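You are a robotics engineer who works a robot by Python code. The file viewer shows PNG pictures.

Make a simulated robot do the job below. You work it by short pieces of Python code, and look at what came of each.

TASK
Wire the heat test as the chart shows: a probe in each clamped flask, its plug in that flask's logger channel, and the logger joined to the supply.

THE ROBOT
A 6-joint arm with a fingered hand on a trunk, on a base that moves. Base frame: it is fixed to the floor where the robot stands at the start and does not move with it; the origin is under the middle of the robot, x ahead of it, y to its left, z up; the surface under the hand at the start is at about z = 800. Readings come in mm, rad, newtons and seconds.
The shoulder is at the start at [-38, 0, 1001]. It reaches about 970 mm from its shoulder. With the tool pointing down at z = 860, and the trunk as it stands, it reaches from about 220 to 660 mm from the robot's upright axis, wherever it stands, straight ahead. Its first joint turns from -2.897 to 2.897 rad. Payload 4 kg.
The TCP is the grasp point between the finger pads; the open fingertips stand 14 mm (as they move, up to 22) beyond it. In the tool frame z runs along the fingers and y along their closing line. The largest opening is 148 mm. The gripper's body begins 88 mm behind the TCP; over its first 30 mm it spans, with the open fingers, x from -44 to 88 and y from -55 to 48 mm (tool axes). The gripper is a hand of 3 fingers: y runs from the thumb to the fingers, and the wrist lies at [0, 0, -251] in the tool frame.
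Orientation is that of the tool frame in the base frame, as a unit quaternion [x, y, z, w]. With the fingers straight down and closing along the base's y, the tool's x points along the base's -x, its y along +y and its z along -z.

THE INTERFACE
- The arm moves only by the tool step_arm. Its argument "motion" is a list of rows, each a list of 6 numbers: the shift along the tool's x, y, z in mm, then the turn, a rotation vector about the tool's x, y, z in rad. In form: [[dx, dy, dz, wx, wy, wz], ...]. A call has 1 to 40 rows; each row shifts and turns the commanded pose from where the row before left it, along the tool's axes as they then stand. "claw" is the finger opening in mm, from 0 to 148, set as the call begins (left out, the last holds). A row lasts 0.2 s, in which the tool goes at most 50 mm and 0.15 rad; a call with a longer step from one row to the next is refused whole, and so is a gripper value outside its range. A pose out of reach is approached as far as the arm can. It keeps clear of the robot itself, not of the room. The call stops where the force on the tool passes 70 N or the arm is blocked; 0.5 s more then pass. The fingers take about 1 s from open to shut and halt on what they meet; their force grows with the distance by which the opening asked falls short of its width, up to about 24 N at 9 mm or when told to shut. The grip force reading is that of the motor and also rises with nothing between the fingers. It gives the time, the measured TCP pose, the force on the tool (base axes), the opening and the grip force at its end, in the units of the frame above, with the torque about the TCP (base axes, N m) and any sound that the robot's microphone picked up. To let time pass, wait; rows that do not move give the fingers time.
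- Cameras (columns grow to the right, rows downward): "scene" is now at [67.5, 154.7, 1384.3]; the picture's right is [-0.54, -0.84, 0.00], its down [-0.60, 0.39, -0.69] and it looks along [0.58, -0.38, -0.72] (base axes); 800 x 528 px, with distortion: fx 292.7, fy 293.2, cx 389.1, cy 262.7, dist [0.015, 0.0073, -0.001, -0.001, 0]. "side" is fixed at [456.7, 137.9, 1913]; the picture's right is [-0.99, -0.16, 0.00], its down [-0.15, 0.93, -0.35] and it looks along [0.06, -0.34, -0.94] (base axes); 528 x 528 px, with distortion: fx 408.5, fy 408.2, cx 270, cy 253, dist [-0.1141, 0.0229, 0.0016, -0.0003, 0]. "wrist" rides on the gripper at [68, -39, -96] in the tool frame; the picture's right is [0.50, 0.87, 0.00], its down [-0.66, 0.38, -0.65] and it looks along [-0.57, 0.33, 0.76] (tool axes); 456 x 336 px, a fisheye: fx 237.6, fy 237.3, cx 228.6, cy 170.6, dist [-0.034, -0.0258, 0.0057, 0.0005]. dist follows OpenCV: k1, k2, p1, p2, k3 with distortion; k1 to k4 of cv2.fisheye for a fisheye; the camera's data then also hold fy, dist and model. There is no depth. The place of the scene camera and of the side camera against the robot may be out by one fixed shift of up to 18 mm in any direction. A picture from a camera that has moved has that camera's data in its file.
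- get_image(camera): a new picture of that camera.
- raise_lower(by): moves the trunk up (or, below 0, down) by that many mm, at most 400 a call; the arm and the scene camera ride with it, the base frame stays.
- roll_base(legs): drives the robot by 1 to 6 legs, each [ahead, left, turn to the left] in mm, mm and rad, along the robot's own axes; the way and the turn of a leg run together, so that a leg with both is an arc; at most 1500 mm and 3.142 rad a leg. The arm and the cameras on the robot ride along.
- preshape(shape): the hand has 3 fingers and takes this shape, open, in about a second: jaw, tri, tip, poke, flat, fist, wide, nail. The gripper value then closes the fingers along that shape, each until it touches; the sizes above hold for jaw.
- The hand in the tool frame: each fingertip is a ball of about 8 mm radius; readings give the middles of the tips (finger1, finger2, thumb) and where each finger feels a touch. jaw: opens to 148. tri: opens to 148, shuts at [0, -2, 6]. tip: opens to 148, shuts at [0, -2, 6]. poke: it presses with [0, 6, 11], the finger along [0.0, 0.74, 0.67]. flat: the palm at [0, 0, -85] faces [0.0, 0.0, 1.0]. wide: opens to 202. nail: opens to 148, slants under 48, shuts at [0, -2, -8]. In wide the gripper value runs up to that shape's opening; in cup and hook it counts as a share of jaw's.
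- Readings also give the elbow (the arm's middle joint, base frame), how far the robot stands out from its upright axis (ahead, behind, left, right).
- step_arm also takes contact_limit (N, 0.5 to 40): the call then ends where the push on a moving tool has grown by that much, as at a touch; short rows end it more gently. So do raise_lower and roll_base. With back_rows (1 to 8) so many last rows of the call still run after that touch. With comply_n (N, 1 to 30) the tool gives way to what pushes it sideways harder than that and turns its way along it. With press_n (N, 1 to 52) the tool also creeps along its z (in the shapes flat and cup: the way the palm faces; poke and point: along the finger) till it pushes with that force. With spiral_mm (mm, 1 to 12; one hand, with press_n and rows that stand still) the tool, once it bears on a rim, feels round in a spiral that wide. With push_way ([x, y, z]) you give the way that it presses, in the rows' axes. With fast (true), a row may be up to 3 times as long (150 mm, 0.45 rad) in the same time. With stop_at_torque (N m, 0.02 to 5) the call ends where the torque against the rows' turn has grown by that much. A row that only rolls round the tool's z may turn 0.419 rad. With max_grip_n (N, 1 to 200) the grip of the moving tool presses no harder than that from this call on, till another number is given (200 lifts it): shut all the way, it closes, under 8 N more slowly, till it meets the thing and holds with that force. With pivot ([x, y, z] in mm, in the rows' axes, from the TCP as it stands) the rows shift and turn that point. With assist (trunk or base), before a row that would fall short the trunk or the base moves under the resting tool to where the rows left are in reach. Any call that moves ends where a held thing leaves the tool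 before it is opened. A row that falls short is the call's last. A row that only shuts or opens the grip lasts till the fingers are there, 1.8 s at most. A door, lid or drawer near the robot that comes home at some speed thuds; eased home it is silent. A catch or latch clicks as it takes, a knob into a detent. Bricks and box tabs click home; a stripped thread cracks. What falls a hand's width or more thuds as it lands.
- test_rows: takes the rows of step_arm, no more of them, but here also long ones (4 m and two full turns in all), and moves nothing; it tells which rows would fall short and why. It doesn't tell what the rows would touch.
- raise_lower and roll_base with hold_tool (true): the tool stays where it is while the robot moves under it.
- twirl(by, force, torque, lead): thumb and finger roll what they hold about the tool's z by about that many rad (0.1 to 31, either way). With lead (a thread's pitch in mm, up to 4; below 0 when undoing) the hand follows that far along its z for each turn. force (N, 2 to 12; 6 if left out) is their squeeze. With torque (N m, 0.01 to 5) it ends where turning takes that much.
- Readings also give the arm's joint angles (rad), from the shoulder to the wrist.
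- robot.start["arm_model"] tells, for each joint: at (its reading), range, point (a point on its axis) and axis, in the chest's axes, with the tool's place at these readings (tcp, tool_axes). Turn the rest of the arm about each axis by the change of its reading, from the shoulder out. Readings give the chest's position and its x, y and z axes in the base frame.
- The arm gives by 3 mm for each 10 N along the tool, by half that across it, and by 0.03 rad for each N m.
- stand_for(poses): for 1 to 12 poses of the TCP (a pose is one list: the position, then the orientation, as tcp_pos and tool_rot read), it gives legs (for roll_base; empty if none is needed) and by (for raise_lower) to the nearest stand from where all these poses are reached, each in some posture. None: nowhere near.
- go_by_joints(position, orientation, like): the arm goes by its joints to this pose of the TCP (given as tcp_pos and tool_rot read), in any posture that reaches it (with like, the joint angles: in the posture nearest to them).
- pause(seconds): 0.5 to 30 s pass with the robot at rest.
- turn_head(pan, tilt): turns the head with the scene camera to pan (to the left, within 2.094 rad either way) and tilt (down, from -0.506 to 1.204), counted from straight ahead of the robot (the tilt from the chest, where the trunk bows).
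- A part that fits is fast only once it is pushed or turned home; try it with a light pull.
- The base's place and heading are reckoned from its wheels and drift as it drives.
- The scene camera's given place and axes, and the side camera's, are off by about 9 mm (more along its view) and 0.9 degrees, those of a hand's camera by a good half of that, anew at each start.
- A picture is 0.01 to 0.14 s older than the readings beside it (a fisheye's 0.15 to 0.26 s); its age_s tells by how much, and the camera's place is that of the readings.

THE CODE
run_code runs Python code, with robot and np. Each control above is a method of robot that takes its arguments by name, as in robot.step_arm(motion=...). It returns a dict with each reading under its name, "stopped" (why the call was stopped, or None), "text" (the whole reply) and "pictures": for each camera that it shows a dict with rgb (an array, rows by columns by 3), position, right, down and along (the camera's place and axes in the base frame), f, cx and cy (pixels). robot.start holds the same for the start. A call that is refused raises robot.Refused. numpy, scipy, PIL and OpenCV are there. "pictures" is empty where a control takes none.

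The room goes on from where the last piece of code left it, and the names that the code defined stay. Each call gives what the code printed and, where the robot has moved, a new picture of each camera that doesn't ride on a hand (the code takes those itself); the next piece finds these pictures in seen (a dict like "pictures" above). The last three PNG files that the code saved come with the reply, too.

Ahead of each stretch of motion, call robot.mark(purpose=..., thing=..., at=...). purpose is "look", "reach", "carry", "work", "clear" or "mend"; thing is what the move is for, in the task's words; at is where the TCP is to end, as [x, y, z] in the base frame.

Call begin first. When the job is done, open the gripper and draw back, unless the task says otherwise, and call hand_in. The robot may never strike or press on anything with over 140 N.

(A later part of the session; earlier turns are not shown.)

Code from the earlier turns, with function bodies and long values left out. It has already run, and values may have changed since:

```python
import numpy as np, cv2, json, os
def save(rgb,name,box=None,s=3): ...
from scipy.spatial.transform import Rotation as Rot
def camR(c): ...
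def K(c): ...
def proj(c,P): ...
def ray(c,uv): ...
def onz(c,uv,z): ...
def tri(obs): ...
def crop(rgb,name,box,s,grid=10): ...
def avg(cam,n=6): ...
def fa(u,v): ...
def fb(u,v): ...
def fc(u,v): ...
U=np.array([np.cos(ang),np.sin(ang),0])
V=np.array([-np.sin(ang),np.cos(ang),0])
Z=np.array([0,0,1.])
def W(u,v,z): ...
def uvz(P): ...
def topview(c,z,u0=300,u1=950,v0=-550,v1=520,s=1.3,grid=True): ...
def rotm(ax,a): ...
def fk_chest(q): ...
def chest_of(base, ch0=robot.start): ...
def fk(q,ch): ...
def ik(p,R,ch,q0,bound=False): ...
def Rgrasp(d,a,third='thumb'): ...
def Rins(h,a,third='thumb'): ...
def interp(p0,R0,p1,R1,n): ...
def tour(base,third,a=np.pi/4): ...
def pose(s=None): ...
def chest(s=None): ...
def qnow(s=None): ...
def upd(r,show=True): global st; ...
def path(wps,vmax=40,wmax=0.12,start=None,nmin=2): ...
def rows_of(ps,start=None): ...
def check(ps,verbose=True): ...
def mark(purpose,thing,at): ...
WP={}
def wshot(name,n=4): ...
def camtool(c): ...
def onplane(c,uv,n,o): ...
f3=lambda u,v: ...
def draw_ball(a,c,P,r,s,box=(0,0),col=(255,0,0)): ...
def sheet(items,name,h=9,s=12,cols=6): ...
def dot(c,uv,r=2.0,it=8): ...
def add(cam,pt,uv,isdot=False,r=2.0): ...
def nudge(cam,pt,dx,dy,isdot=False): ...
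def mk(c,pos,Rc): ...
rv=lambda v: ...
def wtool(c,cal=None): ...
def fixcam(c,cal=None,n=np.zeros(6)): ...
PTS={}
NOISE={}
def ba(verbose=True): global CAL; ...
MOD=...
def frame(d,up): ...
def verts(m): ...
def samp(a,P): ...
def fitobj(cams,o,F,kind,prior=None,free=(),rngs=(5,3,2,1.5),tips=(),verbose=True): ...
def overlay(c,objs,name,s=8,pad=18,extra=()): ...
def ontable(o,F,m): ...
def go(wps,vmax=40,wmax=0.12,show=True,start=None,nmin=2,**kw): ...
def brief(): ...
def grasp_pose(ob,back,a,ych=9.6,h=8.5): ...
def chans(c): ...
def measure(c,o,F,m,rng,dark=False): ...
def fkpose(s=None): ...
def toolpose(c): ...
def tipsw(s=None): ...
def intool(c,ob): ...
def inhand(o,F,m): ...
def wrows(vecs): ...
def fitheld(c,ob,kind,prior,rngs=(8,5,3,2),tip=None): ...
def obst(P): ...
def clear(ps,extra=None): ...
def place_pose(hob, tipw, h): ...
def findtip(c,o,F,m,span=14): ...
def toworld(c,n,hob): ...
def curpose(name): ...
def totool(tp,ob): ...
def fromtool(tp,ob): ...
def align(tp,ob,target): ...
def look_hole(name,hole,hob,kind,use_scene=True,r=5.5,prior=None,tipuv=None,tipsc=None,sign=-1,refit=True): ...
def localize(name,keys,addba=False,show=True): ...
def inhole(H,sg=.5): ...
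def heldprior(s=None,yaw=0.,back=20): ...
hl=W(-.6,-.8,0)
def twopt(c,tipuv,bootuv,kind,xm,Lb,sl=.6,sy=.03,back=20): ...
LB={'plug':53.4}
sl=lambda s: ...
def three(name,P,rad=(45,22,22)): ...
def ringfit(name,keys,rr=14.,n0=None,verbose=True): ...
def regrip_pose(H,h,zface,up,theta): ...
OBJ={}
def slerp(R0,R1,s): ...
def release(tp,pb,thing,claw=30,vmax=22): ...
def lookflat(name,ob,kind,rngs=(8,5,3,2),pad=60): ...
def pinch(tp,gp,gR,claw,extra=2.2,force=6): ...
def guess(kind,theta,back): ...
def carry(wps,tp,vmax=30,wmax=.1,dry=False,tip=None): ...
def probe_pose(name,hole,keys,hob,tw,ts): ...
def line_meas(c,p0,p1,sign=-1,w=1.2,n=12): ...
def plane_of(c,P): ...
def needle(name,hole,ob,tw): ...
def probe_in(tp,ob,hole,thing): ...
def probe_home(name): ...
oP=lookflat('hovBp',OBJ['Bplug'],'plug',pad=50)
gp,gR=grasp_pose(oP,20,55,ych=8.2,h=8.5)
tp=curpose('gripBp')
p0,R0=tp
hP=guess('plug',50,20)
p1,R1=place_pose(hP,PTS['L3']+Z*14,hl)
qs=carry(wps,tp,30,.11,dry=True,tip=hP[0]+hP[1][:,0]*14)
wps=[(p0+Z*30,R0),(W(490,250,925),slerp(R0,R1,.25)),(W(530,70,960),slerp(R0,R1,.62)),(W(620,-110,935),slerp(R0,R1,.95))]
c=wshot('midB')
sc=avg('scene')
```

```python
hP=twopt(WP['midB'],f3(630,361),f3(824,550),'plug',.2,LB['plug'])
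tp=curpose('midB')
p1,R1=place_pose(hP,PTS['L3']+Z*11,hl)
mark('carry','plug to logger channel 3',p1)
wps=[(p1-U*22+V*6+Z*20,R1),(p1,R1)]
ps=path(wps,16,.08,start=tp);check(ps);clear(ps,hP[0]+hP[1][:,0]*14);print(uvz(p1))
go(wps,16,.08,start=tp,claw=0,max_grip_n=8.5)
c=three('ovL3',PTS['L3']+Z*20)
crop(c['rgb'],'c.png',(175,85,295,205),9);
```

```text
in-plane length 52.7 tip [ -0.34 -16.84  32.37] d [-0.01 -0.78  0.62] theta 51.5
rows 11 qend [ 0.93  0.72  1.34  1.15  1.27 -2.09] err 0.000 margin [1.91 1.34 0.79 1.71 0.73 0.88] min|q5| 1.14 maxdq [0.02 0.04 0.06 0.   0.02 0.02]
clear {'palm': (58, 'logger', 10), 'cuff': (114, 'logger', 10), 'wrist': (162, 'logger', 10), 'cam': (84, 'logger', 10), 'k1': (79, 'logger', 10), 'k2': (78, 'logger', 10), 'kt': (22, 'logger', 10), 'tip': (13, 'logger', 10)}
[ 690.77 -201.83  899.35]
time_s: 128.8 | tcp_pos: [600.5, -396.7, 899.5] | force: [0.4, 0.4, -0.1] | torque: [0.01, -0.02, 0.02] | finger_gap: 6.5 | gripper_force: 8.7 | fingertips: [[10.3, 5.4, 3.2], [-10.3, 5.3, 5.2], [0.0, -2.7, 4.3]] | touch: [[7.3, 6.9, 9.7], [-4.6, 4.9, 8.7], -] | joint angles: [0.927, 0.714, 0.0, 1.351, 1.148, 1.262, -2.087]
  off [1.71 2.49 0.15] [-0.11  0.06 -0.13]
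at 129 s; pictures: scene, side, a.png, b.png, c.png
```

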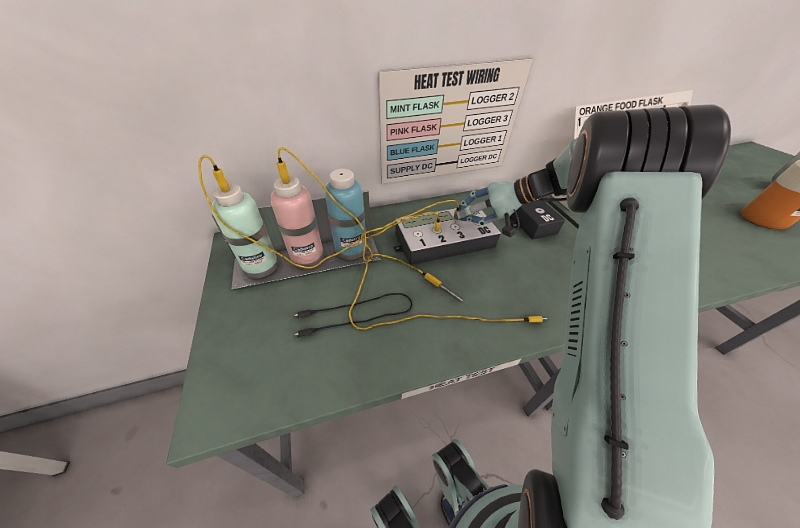

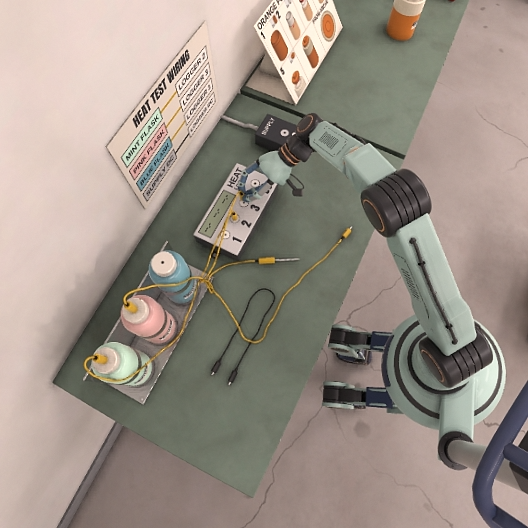

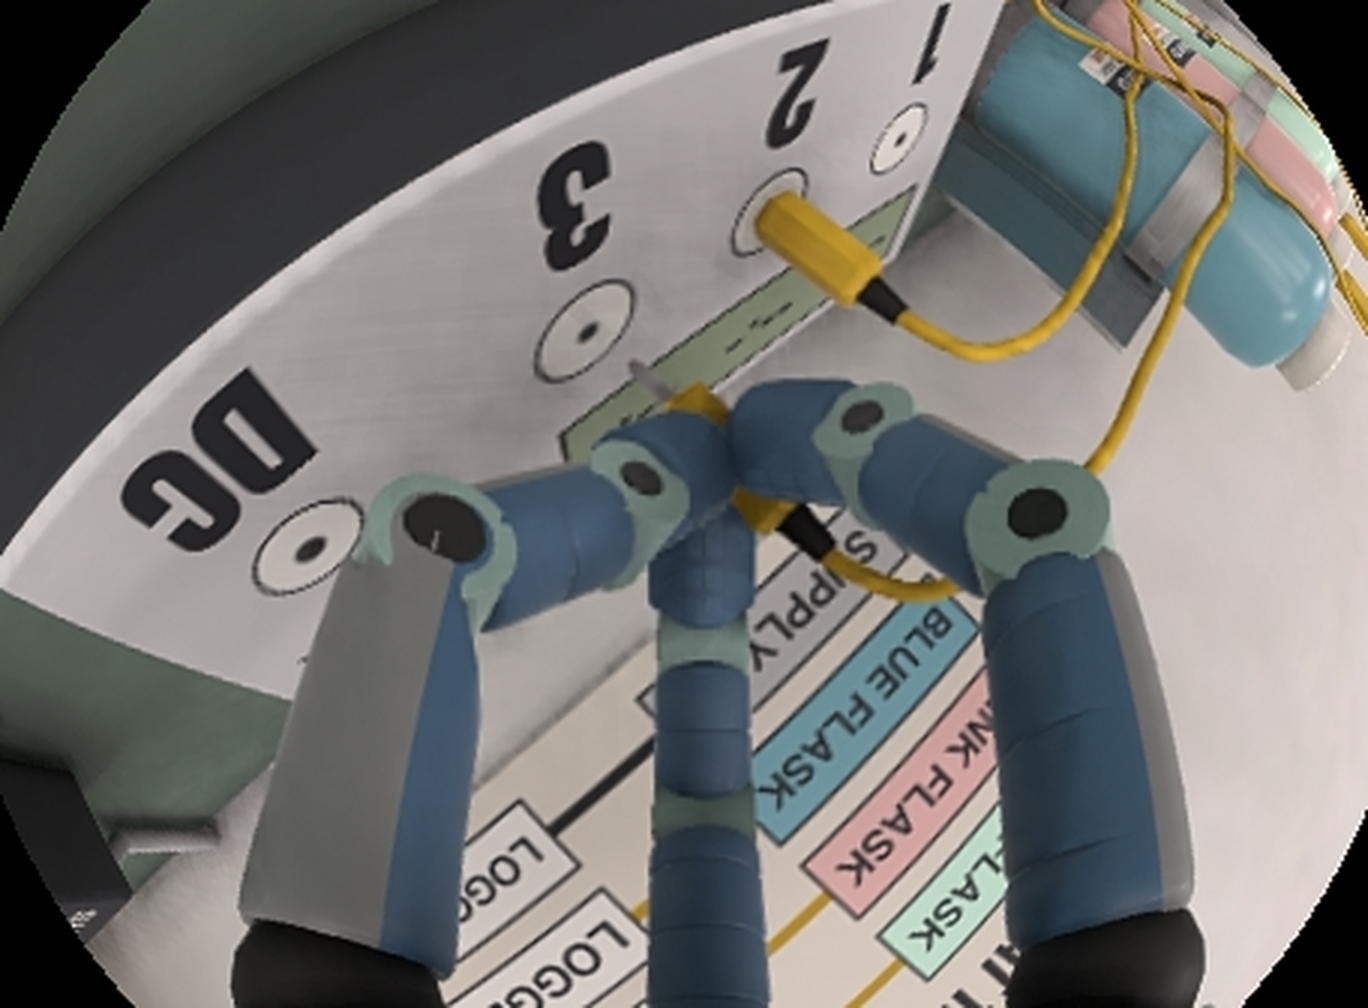

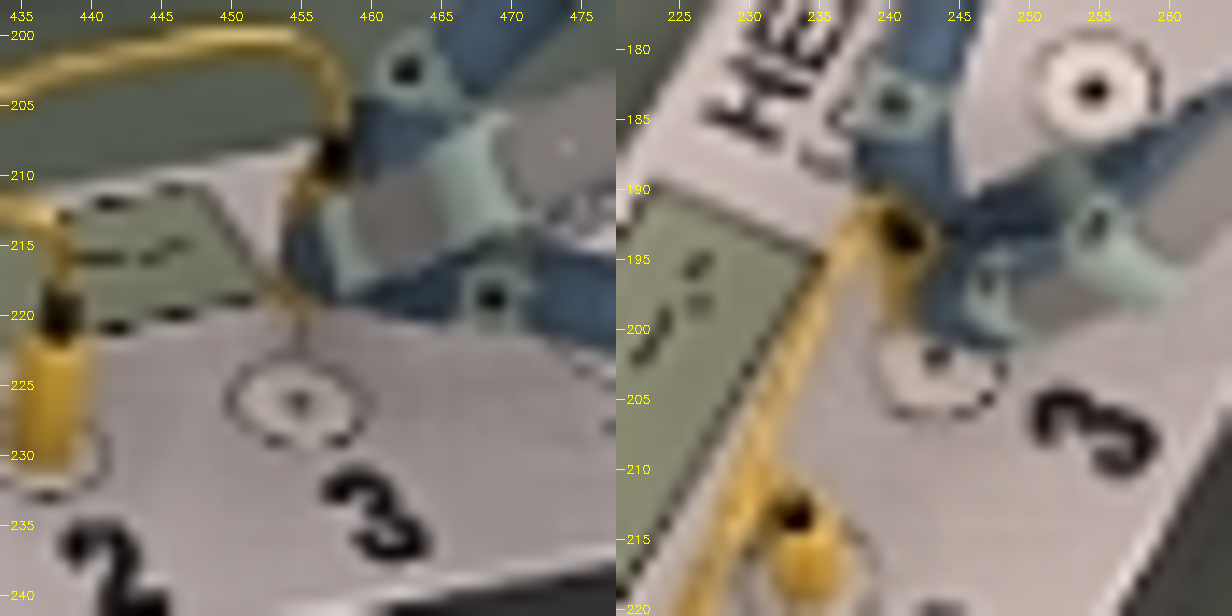

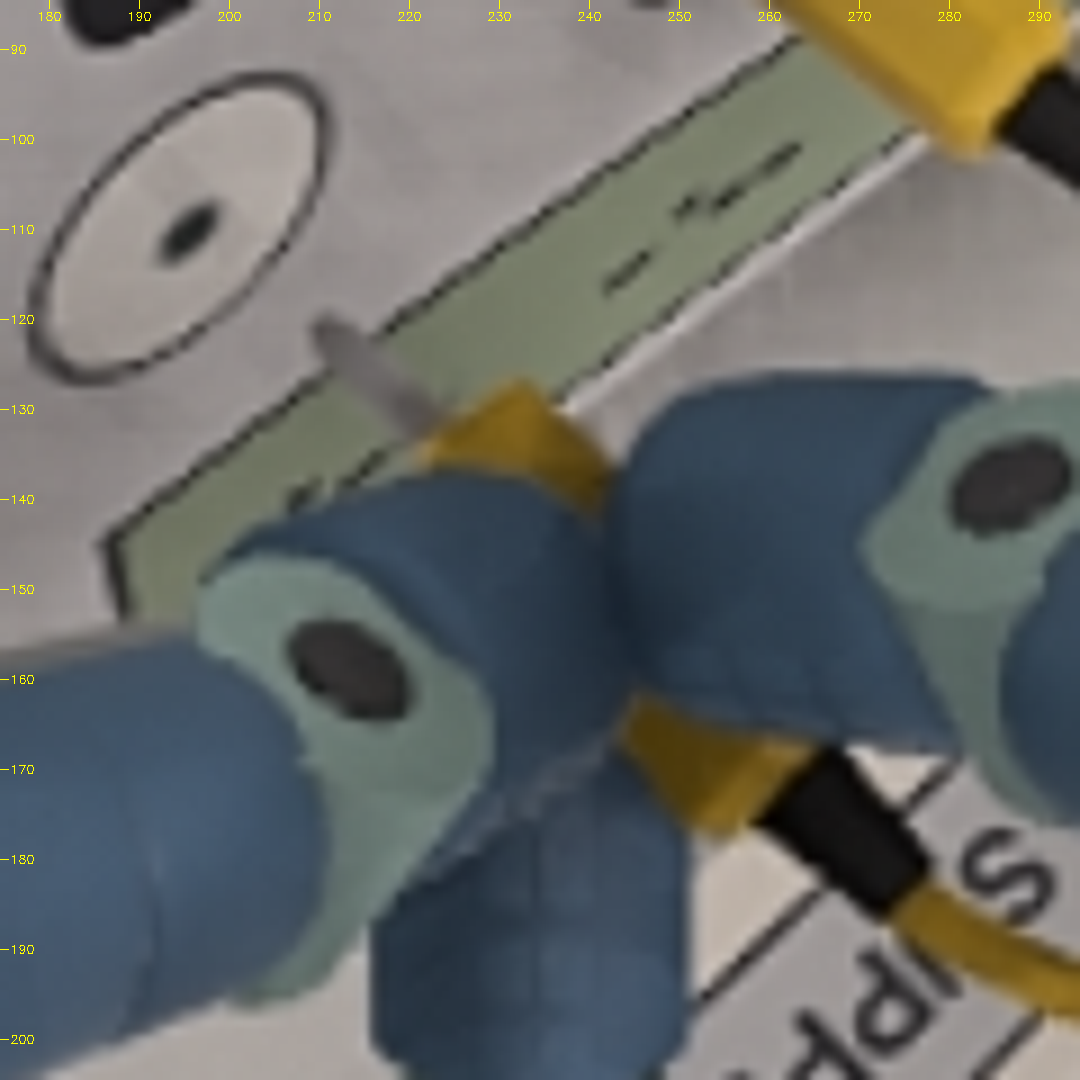

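```python
import inspect
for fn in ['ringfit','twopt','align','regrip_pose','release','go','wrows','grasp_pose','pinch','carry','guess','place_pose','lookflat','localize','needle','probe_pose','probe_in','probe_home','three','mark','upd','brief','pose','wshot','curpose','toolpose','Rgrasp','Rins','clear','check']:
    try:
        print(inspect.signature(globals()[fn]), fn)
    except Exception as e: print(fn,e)
tp=ringfit('ovL3',['L1','L2','L3','LDC'],12.8)
print(tp)
hP=twopt(WP['ovL3'],(209.5,119.8),(275.7,183.2),'plug',0,LB['plug'])
print(hP)
ob=fromtool(tp,hP)
print(ob)
al=align(tp,ob,PTS['L3']+Z*4)
print(al, al[0]-tp[0])
from PIL import Image
Image.fromarray(WP['ovL3']['rgb']).resize((456*3,336*3),Image.LANCZOS).save('w.png')
```

```text
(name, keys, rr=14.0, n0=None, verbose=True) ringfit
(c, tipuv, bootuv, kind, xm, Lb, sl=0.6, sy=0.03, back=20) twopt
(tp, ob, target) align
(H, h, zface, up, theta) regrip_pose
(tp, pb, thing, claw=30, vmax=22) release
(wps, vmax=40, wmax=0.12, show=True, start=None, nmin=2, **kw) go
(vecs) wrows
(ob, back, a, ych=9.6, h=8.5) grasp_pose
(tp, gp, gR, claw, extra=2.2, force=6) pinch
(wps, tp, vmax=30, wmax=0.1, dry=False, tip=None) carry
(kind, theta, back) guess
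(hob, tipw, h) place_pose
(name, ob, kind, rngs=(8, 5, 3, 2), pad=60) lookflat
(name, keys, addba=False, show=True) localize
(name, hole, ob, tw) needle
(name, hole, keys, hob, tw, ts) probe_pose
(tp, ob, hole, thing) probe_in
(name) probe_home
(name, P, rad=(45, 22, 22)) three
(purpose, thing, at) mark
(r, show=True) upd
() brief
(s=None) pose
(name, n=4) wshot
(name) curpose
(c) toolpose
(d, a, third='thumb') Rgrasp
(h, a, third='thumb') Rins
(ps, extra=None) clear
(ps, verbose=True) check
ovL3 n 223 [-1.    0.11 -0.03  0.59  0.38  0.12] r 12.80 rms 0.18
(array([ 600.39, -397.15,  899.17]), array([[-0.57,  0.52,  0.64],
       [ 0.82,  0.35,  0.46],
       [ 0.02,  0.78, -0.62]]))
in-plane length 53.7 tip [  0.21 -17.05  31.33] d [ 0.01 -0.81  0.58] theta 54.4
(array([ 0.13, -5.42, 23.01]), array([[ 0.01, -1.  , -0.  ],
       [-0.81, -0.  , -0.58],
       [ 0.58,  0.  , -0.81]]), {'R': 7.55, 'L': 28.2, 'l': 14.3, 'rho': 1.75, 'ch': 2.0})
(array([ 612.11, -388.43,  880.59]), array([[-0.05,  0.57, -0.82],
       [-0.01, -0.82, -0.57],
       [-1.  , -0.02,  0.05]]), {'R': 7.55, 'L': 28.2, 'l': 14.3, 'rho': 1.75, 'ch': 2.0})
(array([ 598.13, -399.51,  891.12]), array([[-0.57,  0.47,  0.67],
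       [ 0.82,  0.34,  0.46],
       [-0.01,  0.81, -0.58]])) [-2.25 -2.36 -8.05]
at 129 s; pictures: w.png
```

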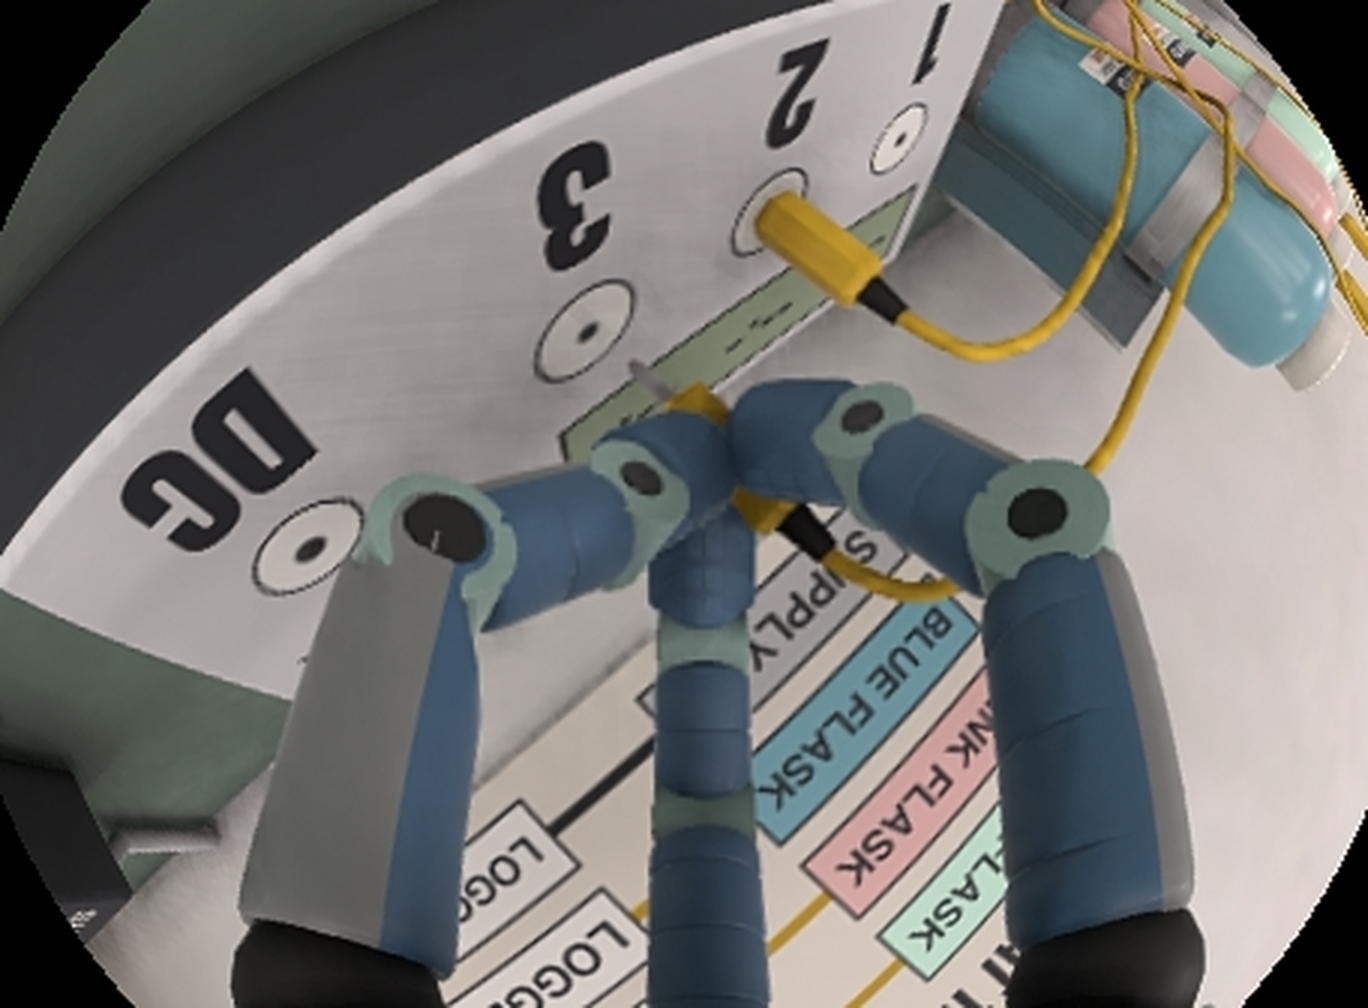

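```python
import inspect
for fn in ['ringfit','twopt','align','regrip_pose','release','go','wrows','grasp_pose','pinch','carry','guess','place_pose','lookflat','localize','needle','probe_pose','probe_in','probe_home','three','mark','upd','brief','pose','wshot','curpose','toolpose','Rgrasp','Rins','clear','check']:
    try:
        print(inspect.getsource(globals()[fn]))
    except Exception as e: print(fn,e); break
print(uvz(ob[0]+ob[1][:,0]*14.3))
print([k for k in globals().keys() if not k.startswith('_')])
```

```text
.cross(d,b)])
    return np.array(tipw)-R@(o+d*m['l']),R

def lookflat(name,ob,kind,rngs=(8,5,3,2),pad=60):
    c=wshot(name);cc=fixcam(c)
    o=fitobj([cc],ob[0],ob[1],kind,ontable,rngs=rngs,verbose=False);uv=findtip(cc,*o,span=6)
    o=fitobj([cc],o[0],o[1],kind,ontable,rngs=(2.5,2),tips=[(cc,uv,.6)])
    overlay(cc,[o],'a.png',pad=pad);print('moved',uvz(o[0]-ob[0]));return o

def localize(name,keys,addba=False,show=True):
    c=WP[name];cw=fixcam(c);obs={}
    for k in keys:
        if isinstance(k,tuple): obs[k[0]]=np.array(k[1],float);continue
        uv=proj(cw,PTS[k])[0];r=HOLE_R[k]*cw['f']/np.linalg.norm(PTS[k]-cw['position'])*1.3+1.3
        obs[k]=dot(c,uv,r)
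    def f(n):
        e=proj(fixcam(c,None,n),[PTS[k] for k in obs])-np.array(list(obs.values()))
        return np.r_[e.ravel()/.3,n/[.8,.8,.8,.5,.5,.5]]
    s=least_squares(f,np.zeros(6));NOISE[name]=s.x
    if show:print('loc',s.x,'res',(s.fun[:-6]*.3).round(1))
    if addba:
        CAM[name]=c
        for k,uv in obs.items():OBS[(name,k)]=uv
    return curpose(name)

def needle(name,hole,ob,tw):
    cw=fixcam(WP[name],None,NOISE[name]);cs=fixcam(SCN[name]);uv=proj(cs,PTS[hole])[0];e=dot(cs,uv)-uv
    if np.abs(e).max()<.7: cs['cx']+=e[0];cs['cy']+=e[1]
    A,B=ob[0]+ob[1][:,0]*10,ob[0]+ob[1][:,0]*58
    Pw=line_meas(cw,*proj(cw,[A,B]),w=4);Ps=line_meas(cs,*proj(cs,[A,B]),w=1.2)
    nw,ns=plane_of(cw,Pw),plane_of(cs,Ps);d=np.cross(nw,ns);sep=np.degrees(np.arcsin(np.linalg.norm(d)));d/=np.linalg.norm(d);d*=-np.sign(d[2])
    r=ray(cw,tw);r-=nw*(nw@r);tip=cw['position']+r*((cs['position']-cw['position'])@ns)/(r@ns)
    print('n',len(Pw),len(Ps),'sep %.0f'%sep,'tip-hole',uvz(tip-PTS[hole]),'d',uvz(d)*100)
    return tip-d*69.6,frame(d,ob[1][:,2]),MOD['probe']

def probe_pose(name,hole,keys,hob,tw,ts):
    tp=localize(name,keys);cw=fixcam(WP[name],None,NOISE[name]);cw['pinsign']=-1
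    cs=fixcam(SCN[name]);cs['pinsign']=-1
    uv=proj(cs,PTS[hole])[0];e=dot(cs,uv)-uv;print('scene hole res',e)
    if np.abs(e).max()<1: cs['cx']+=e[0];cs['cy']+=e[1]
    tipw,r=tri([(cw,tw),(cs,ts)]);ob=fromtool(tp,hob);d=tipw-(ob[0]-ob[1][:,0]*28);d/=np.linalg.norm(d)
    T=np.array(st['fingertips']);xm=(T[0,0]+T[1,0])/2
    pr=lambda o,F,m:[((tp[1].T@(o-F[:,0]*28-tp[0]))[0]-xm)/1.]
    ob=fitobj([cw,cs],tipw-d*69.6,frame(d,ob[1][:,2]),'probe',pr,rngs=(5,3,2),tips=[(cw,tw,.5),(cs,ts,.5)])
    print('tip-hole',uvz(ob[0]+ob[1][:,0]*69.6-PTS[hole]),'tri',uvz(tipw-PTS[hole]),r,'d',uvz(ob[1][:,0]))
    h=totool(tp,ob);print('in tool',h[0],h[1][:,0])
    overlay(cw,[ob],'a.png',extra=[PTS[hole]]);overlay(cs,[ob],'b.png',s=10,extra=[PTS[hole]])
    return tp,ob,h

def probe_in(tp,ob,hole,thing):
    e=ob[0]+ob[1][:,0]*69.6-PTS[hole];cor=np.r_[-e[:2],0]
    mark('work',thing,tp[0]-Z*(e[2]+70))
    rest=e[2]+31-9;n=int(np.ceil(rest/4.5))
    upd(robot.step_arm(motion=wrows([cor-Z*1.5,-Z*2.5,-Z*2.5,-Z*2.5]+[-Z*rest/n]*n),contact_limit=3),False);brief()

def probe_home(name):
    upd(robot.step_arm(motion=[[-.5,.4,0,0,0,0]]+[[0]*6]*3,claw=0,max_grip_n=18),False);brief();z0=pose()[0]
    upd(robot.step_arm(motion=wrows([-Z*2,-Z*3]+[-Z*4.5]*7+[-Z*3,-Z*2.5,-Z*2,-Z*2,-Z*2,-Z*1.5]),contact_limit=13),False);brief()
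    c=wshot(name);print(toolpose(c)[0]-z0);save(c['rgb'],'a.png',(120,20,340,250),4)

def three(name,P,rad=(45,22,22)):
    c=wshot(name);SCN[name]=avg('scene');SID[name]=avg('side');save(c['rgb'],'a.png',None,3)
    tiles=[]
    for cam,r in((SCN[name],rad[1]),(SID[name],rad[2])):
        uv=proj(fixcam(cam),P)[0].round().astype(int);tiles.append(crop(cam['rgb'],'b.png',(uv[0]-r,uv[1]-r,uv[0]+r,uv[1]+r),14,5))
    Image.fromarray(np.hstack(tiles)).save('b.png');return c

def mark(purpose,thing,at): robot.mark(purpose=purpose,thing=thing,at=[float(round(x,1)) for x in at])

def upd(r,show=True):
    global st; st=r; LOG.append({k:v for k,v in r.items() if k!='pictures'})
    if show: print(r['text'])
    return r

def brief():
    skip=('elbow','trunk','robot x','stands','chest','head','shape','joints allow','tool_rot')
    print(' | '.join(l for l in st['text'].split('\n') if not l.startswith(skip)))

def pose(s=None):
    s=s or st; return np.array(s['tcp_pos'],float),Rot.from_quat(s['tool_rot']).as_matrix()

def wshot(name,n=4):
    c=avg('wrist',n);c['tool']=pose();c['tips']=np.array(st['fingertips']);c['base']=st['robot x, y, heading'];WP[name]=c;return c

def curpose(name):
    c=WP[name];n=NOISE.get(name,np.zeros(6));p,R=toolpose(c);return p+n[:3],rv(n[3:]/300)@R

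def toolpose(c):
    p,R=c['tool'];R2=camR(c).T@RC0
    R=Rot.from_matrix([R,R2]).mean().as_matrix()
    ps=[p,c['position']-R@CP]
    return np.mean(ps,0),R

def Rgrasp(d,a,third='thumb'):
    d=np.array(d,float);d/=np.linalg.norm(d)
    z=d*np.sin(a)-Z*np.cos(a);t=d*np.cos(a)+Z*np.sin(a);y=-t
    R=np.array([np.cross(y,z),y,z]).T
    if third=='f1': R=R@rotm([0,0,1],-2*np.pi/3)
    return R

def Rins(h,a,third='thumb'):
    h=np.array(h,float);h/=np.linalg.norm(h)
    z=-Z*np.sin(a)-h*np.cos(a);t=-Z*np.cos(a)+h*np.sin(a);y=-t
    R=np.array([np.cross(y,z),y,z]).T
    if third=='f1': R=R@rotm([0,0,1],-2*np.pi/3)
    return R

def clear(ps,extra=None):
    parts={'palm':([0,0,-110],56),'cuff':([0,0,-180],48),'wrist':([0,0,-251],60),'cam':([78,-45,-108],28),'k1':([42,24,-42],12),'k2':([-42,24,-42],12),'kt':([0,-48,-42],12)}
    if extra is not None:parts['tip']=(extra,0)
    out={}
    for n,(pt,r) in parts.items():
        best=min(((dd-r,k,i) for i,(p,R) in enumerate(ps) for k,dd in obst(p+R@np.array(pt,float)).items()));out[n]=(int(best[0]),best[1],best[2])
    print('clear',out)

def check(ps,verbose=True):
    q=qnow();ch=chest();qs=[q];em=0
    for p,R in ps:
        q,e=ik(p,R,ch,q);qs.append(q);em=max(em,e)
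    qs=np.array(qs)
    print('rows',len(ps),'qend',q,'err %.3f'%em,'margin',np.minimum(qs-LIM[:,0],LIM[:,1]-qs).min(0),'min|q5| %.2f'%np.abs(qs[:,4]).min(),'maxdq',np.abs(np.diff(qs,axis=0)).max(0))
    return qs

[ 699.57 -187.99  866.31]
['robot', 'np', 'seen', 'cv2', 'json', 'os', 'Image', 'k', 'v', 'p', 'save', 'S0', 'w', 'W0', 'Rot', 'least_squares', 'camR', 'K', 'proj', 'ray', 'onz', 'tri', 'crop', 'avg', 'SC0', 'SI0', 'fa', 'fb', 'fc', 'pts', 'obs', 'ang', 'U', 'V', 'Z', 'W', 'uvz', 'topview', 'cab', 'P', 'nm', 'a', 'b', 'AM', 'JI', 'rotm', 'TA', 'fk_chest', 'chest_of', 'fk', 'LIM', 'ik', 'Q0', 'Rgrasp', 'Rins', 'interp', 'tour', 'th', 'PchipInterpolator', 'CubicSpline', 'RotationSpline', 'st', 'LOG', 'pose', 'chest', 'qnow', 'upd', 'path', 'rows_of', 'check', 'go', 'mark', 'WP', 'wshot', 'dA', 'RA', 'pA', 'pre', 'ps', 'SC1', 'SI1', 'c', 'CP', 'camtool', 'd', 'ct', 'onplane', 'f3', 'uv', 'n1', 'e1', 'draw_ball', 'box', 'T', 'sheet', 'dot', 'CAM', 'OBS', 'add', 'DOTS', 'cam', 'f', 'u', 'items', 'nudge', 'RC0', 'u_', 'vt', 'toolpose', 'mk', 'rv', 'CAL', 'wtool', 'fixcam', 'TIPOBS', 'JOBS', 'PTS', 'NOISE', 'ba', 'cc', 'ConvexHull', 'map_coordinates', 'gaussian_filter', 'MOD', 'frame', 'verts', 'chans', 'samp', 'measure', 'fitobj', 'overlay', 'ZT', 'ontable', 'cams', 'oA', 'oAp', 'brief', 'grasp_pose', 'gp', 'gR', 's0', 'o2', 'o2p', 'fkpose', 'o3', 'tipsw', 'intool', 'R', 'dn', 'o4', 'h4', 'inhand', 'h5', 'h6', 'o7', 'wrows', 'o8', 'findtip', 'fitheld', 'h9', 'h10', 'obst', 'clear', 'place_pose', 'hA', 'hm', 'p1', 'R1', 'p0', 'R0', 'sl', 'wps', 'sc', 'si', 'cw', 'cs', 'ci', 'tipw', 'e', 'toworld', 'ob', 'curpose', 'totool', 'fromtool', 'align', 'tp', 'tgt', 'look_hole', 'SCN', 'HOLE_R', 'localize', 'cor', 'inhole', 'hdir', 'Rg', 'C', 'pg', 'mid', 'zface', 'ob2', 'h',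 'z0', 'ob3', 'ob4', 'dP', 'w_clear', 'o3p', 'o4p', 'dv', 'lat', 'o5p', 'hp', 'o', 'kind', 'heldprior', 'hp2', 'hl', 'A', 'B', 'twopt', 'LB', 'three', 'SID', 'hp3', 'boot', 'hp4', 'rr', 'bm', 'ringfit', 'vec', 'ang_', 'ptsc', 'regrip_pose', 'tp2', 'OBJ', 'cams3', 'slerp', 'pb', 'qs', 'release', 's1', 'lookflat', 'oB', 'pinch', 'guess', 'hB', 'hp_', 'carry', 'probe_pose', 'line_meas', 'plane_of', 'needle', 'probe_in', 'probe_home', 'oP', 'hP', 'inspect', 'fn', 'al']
at 129 s; pictures: none, as the robot has not moved
```

```python
al=align(tp,ob,PTS['L3']+Z*3)
go([al],6,.04,start=tp)
c=wshot('ovL3b');tp=ringfit('ovL3b',['L1','L2','L3','LDC'],12.8)
ob=fromtool(tp,hP);cw=fixcam(c,None,NOISE['ovL3b'])
print('pred tip-hole',uvz(ob[0]+ob[1][:,0]*14.3-PTS['L3']))
overlay(cw,[ob],'a.png',s=10,pad=40,extra=[PTS['L3']])
```

```text
time_s: 129.8 | tcp_pos: [598.1, -401.0, 889.9] | force: [-0.7, -0.1, -0.8] | torque: [-0.01, -0.03, -0.01] | finger_gap: 6.5 | gripper_force: 8.3 | fingertips: [[10.3, 5.4, 3.2], [-10.3, 5.3, 5.2], [0.0, -2.7, 4.3]] | touch: [[6.9, 7.2, 9.5], [-4.9, 4.9, 8.9], -] | joint angles: [0.941, 0.738, 0.0, 1.375, 1.213, 1.272, -2.175]
  off [-0.03 -1.49 -0.22] [ 0.03 -0.15  0.03]
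ovL3b n 187 [-0.24 -0.42  0.1  -0.1   0.38 -0.13] r 12.86 rms 0.56
pred tip-hole [ 0.41 -0.89  2.54]
at 130 s; pictures: scene, side, a.png
```

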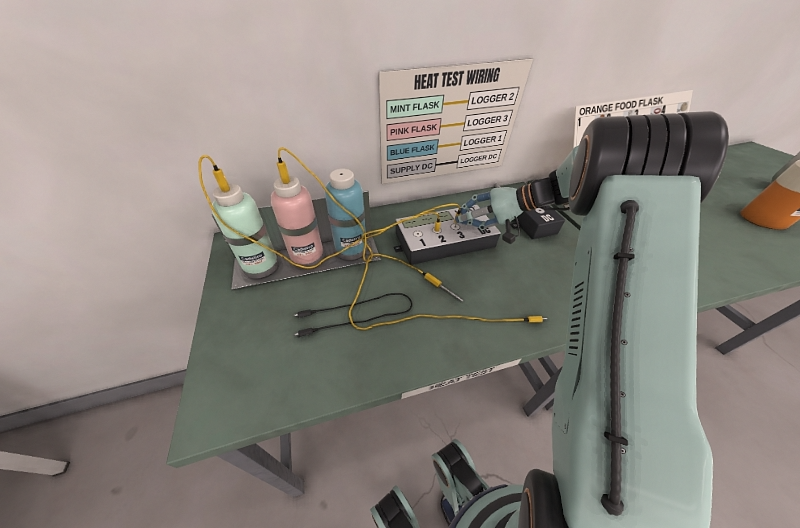

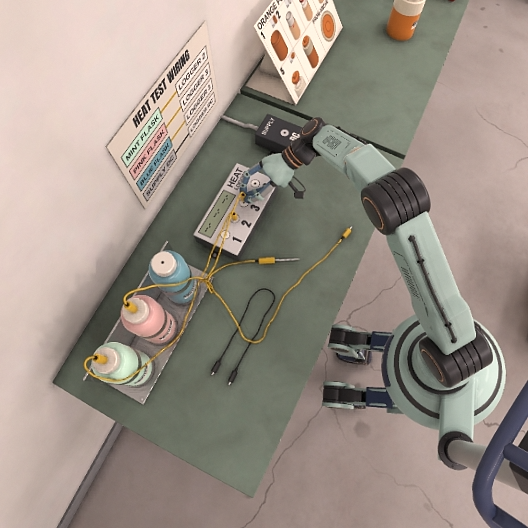

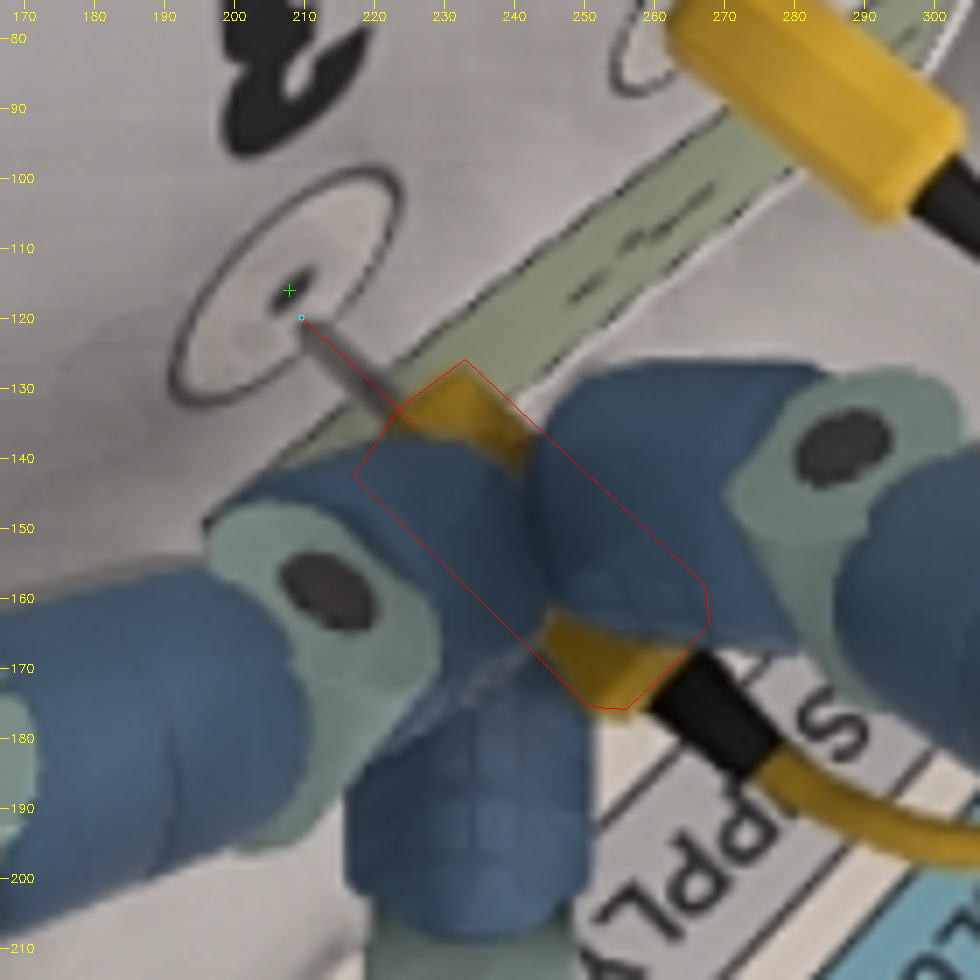

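```python
e=ob[0]+ob[1][:,0]*14.3-PTS['L3'];cor=np.r_[-e[:2],0]*.9
mark('work','plug of the pink flask probe',tp[0]-Z*17)
upd(robot.step_arm(motion=wrows([cor-Z*.5,-Z*1.5,-Z*1.5,-Z*1.5,-Z*1.5,-Z*1.5,-Z*1.5,-Z*1.5,-Z*1.]),contact_limit=5,max_grip_n=10),False);brief()
c=wshot('inL3');tp2=ringfit('inL3',['L1','L2','L3','LDC'],12.8)
ob=fromtool(tp2,hP);cw=fixcam(c,None,NOISE['inL3'])
print('pred tip-hole',uvz(ob[0]+ob[1][:,0]*14.3-PTS['L3']),uvz(tp2[0]-tp[0]))
overlay(cw,[ob],'a.png',s=10,pad=40,extra=[PTS['L3']])
```

```text
time_s: 132.1 | tcp_pos: [597.5, -399.3, 878.6] | force: [-1.9, -0.4, 4.3] | torque: [0.01, 0.0, 0.03] | finger_gap: 7.4 | gripper_force: 10.2 | fingertips: [[11.5, 6.5, 3.6], [-10.3, 5.3, 5.2], [0.1, -2.2, 3.4]] | touch: [[7.5, 8.0, 10.5], [-5.0, 6.9, 8.5], -] | joint angles: [0.937, 0.754, 0.0, 1.379, 1.22, 1.265, -2.19]
inL3 n 140 [-0.21 -0.48  1.11  0.17  0.02 -0.03] r 12.81 rms 0.77
pred tip-hole [-0.58 -0.43 -7.61] [ -1.04   0.41 -10.18]
at 132 s; pictures: scene, side, a.png
```

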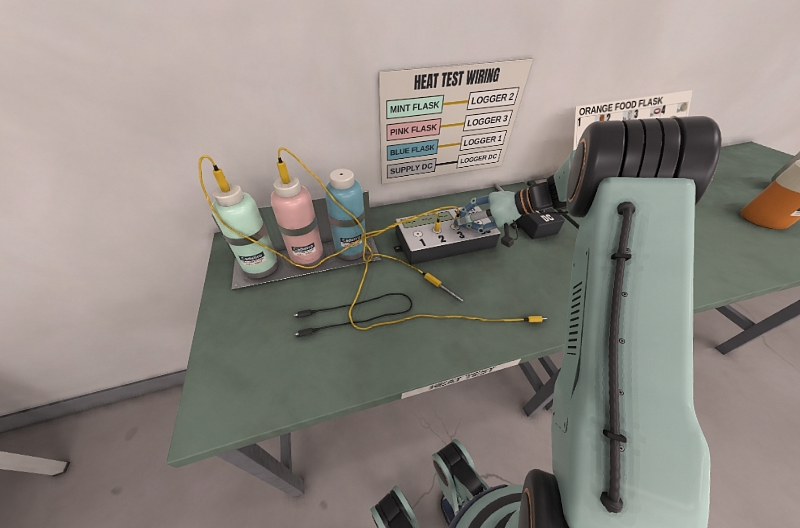

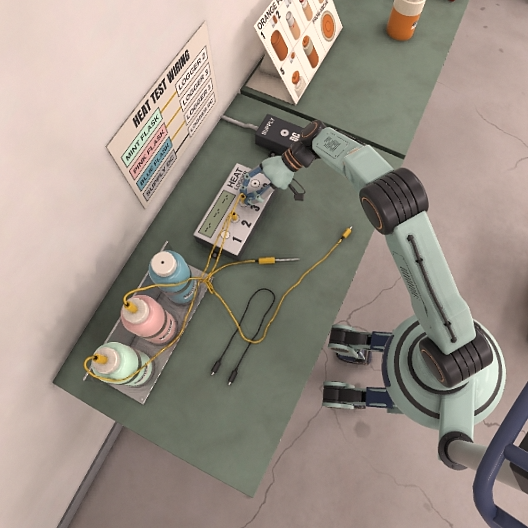

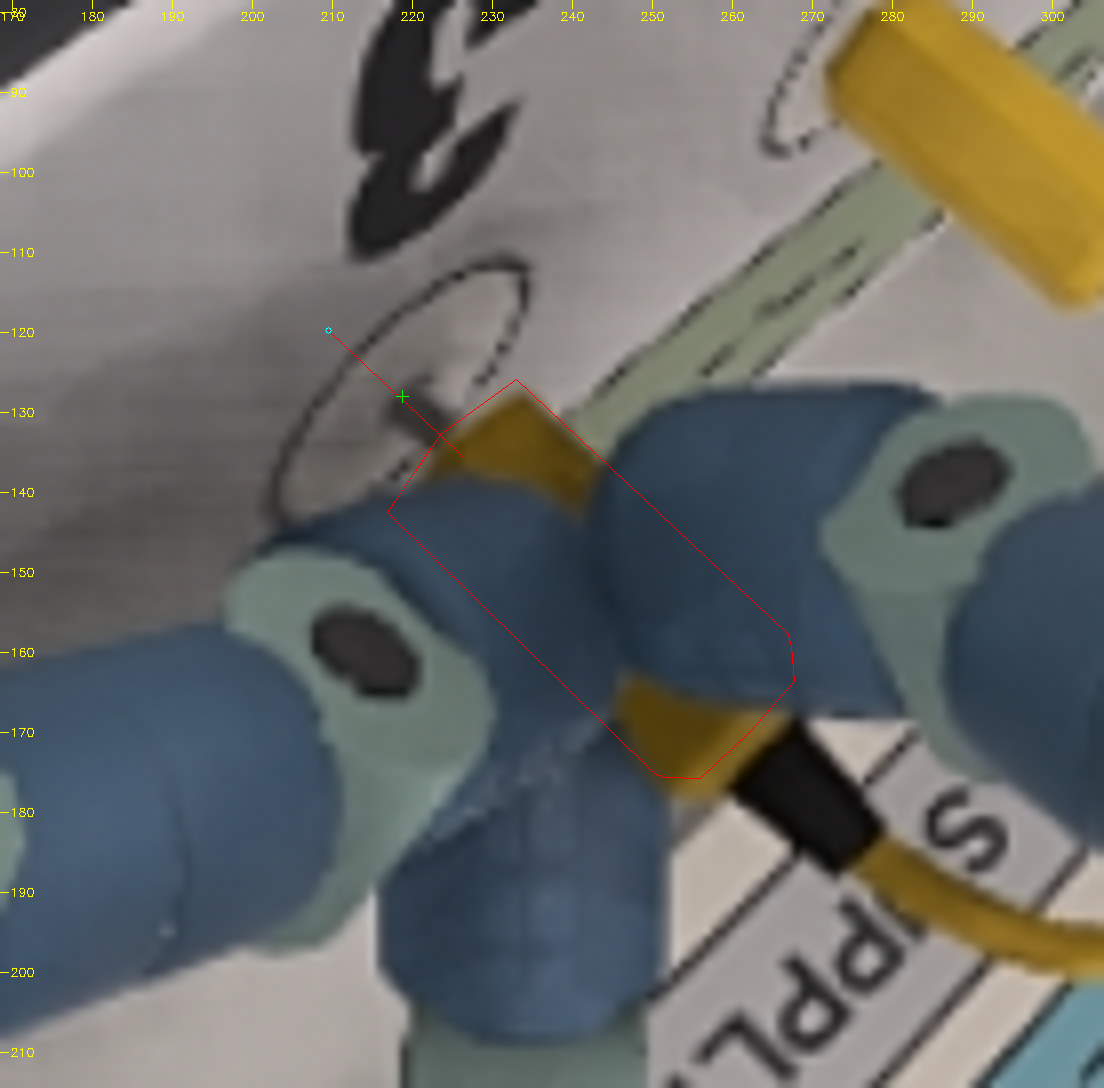

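```python
upd(robot.step_arm(motion=wrows([-Z*1.1,-Z*1.1,-Z*1.]),contact_limit=4),False);brief()
c=wshot('inL3b');tp=ringfit('inL3b',['L1','L2','L3','LDC'],12.8)
ob=fromtool(tp,hP);cw=fixcam(c,None,NOISE['inL3b'])
print('pred tip-hole',uvz(ob[0]+ob[1][:,0]*14.3-PTS['L3']),uvz(tp[0]-PTS['L3']))
overlay(cw,[ob],'a.png',s=10,pad=40,extra=[PTS['L3']])
```

```text
time_s: 133.0 | tcp_pos: [596.9, -399.6, 876.9] | force: [-1.6, -0.1, 6.1] | torque: [0.04, -0.06, 0.0] | finger_gap: 7.3 | gripper_force: 10.2 | fingertips: [[11.5, 6.5, 3.6], [-9.9, 6.3, 4.9], [0.4, -1.6, 1.9]] | touch: [[7.2, 8.3, 10.2], [-4.6, 6.1, 9.7], -] | joint angles: [0.937, 0.757, 0.0, 1.379, 1.223, 1.264, -2.196]
inL3b n 137 [ 0.26  0.18  0.1   0.35  0.07 -0.09] r 12.76 rms 0.93
pred tip-hole [-0.28 -0.2  -9.76] [ -9.89 -12.62  22.27]
at 133 s; pictures: scene, side, a.png
```

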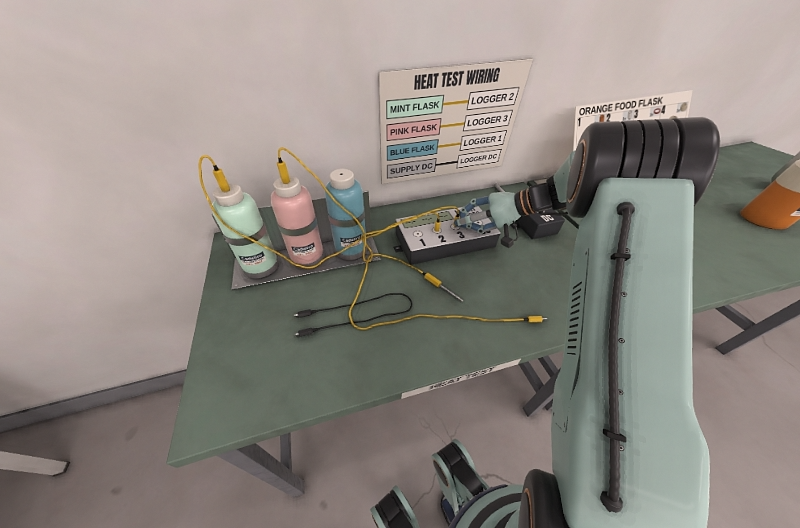

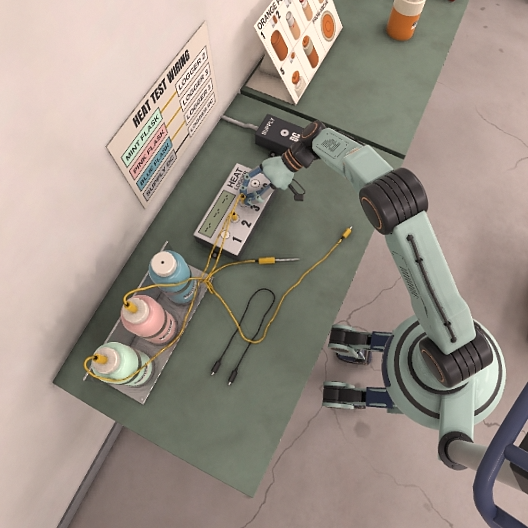

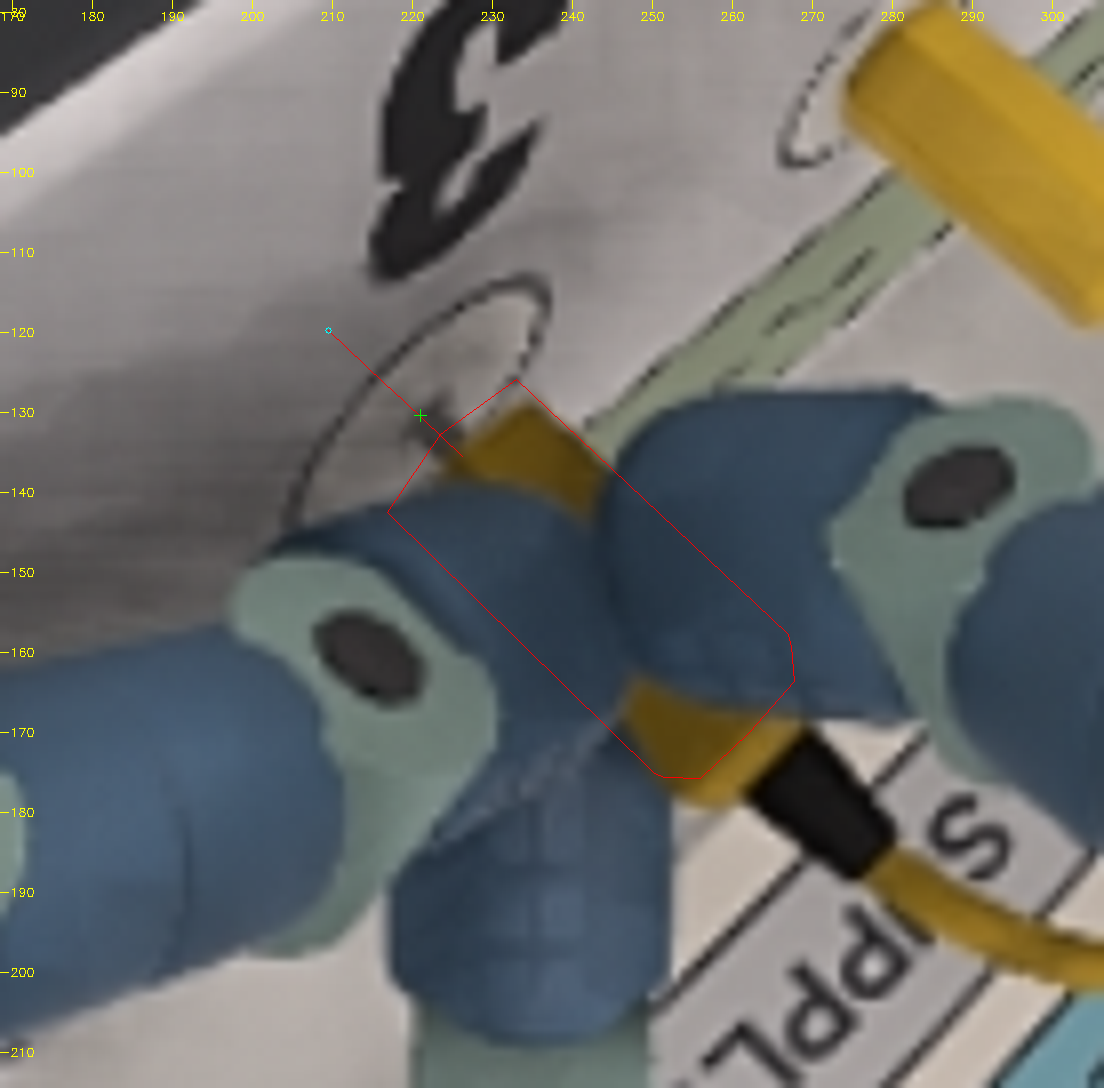

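```python
pg,Rg=regrip_pose(PTS['L3'],hl,6.8,20.0,28)
mark('reach','plug of the pink flask probe',pg)
go([(pg,Rg)],8,.09,start=tp,claw=27)
c=wshot('rgL3');tp=ringfit('rgL3',['L1','L2','L3','LDC'],12.8)
cw=fixcam(c,None,NOISE['rgL3'])
ob=(PTS['L3']+Z*7,frame(-Z,hl),MOD['plug'])
print(uvz(tp[0]-pg))
overlay(cw,[ob],'a.png',s=7,pad=50,extra=[PTS['L3']])
```

```text
time_s: 135.9 | tcp_pos: [608.9, -389.4, 883.9] | force: [-0.2, 0.3, -0.1] | torque: [0.01, -0.02, 0.03] | finger_gap: 27.7 | gripper_force: 0.1 | fingertips: [[18.1, 11.0, 6.3], [-18.2, 10.4, 6.0], [-0.2, -22.0, 6.2]] | joint angles: [0.791, 0.658, 0.0, 1.26, 0.7, 1.107, -1.73]
  off [ 0.15  2.67 -2.77] [-0.25  0.34 -0.13]
rgL3 n 128 [ 0.67 -1.4   0.76  0.16  0.06 -0.  ] r 12.81 rms 0.15
[ 0.42  0.46 -2.47]
at 136 s; pictures: scene, side, a.png
```

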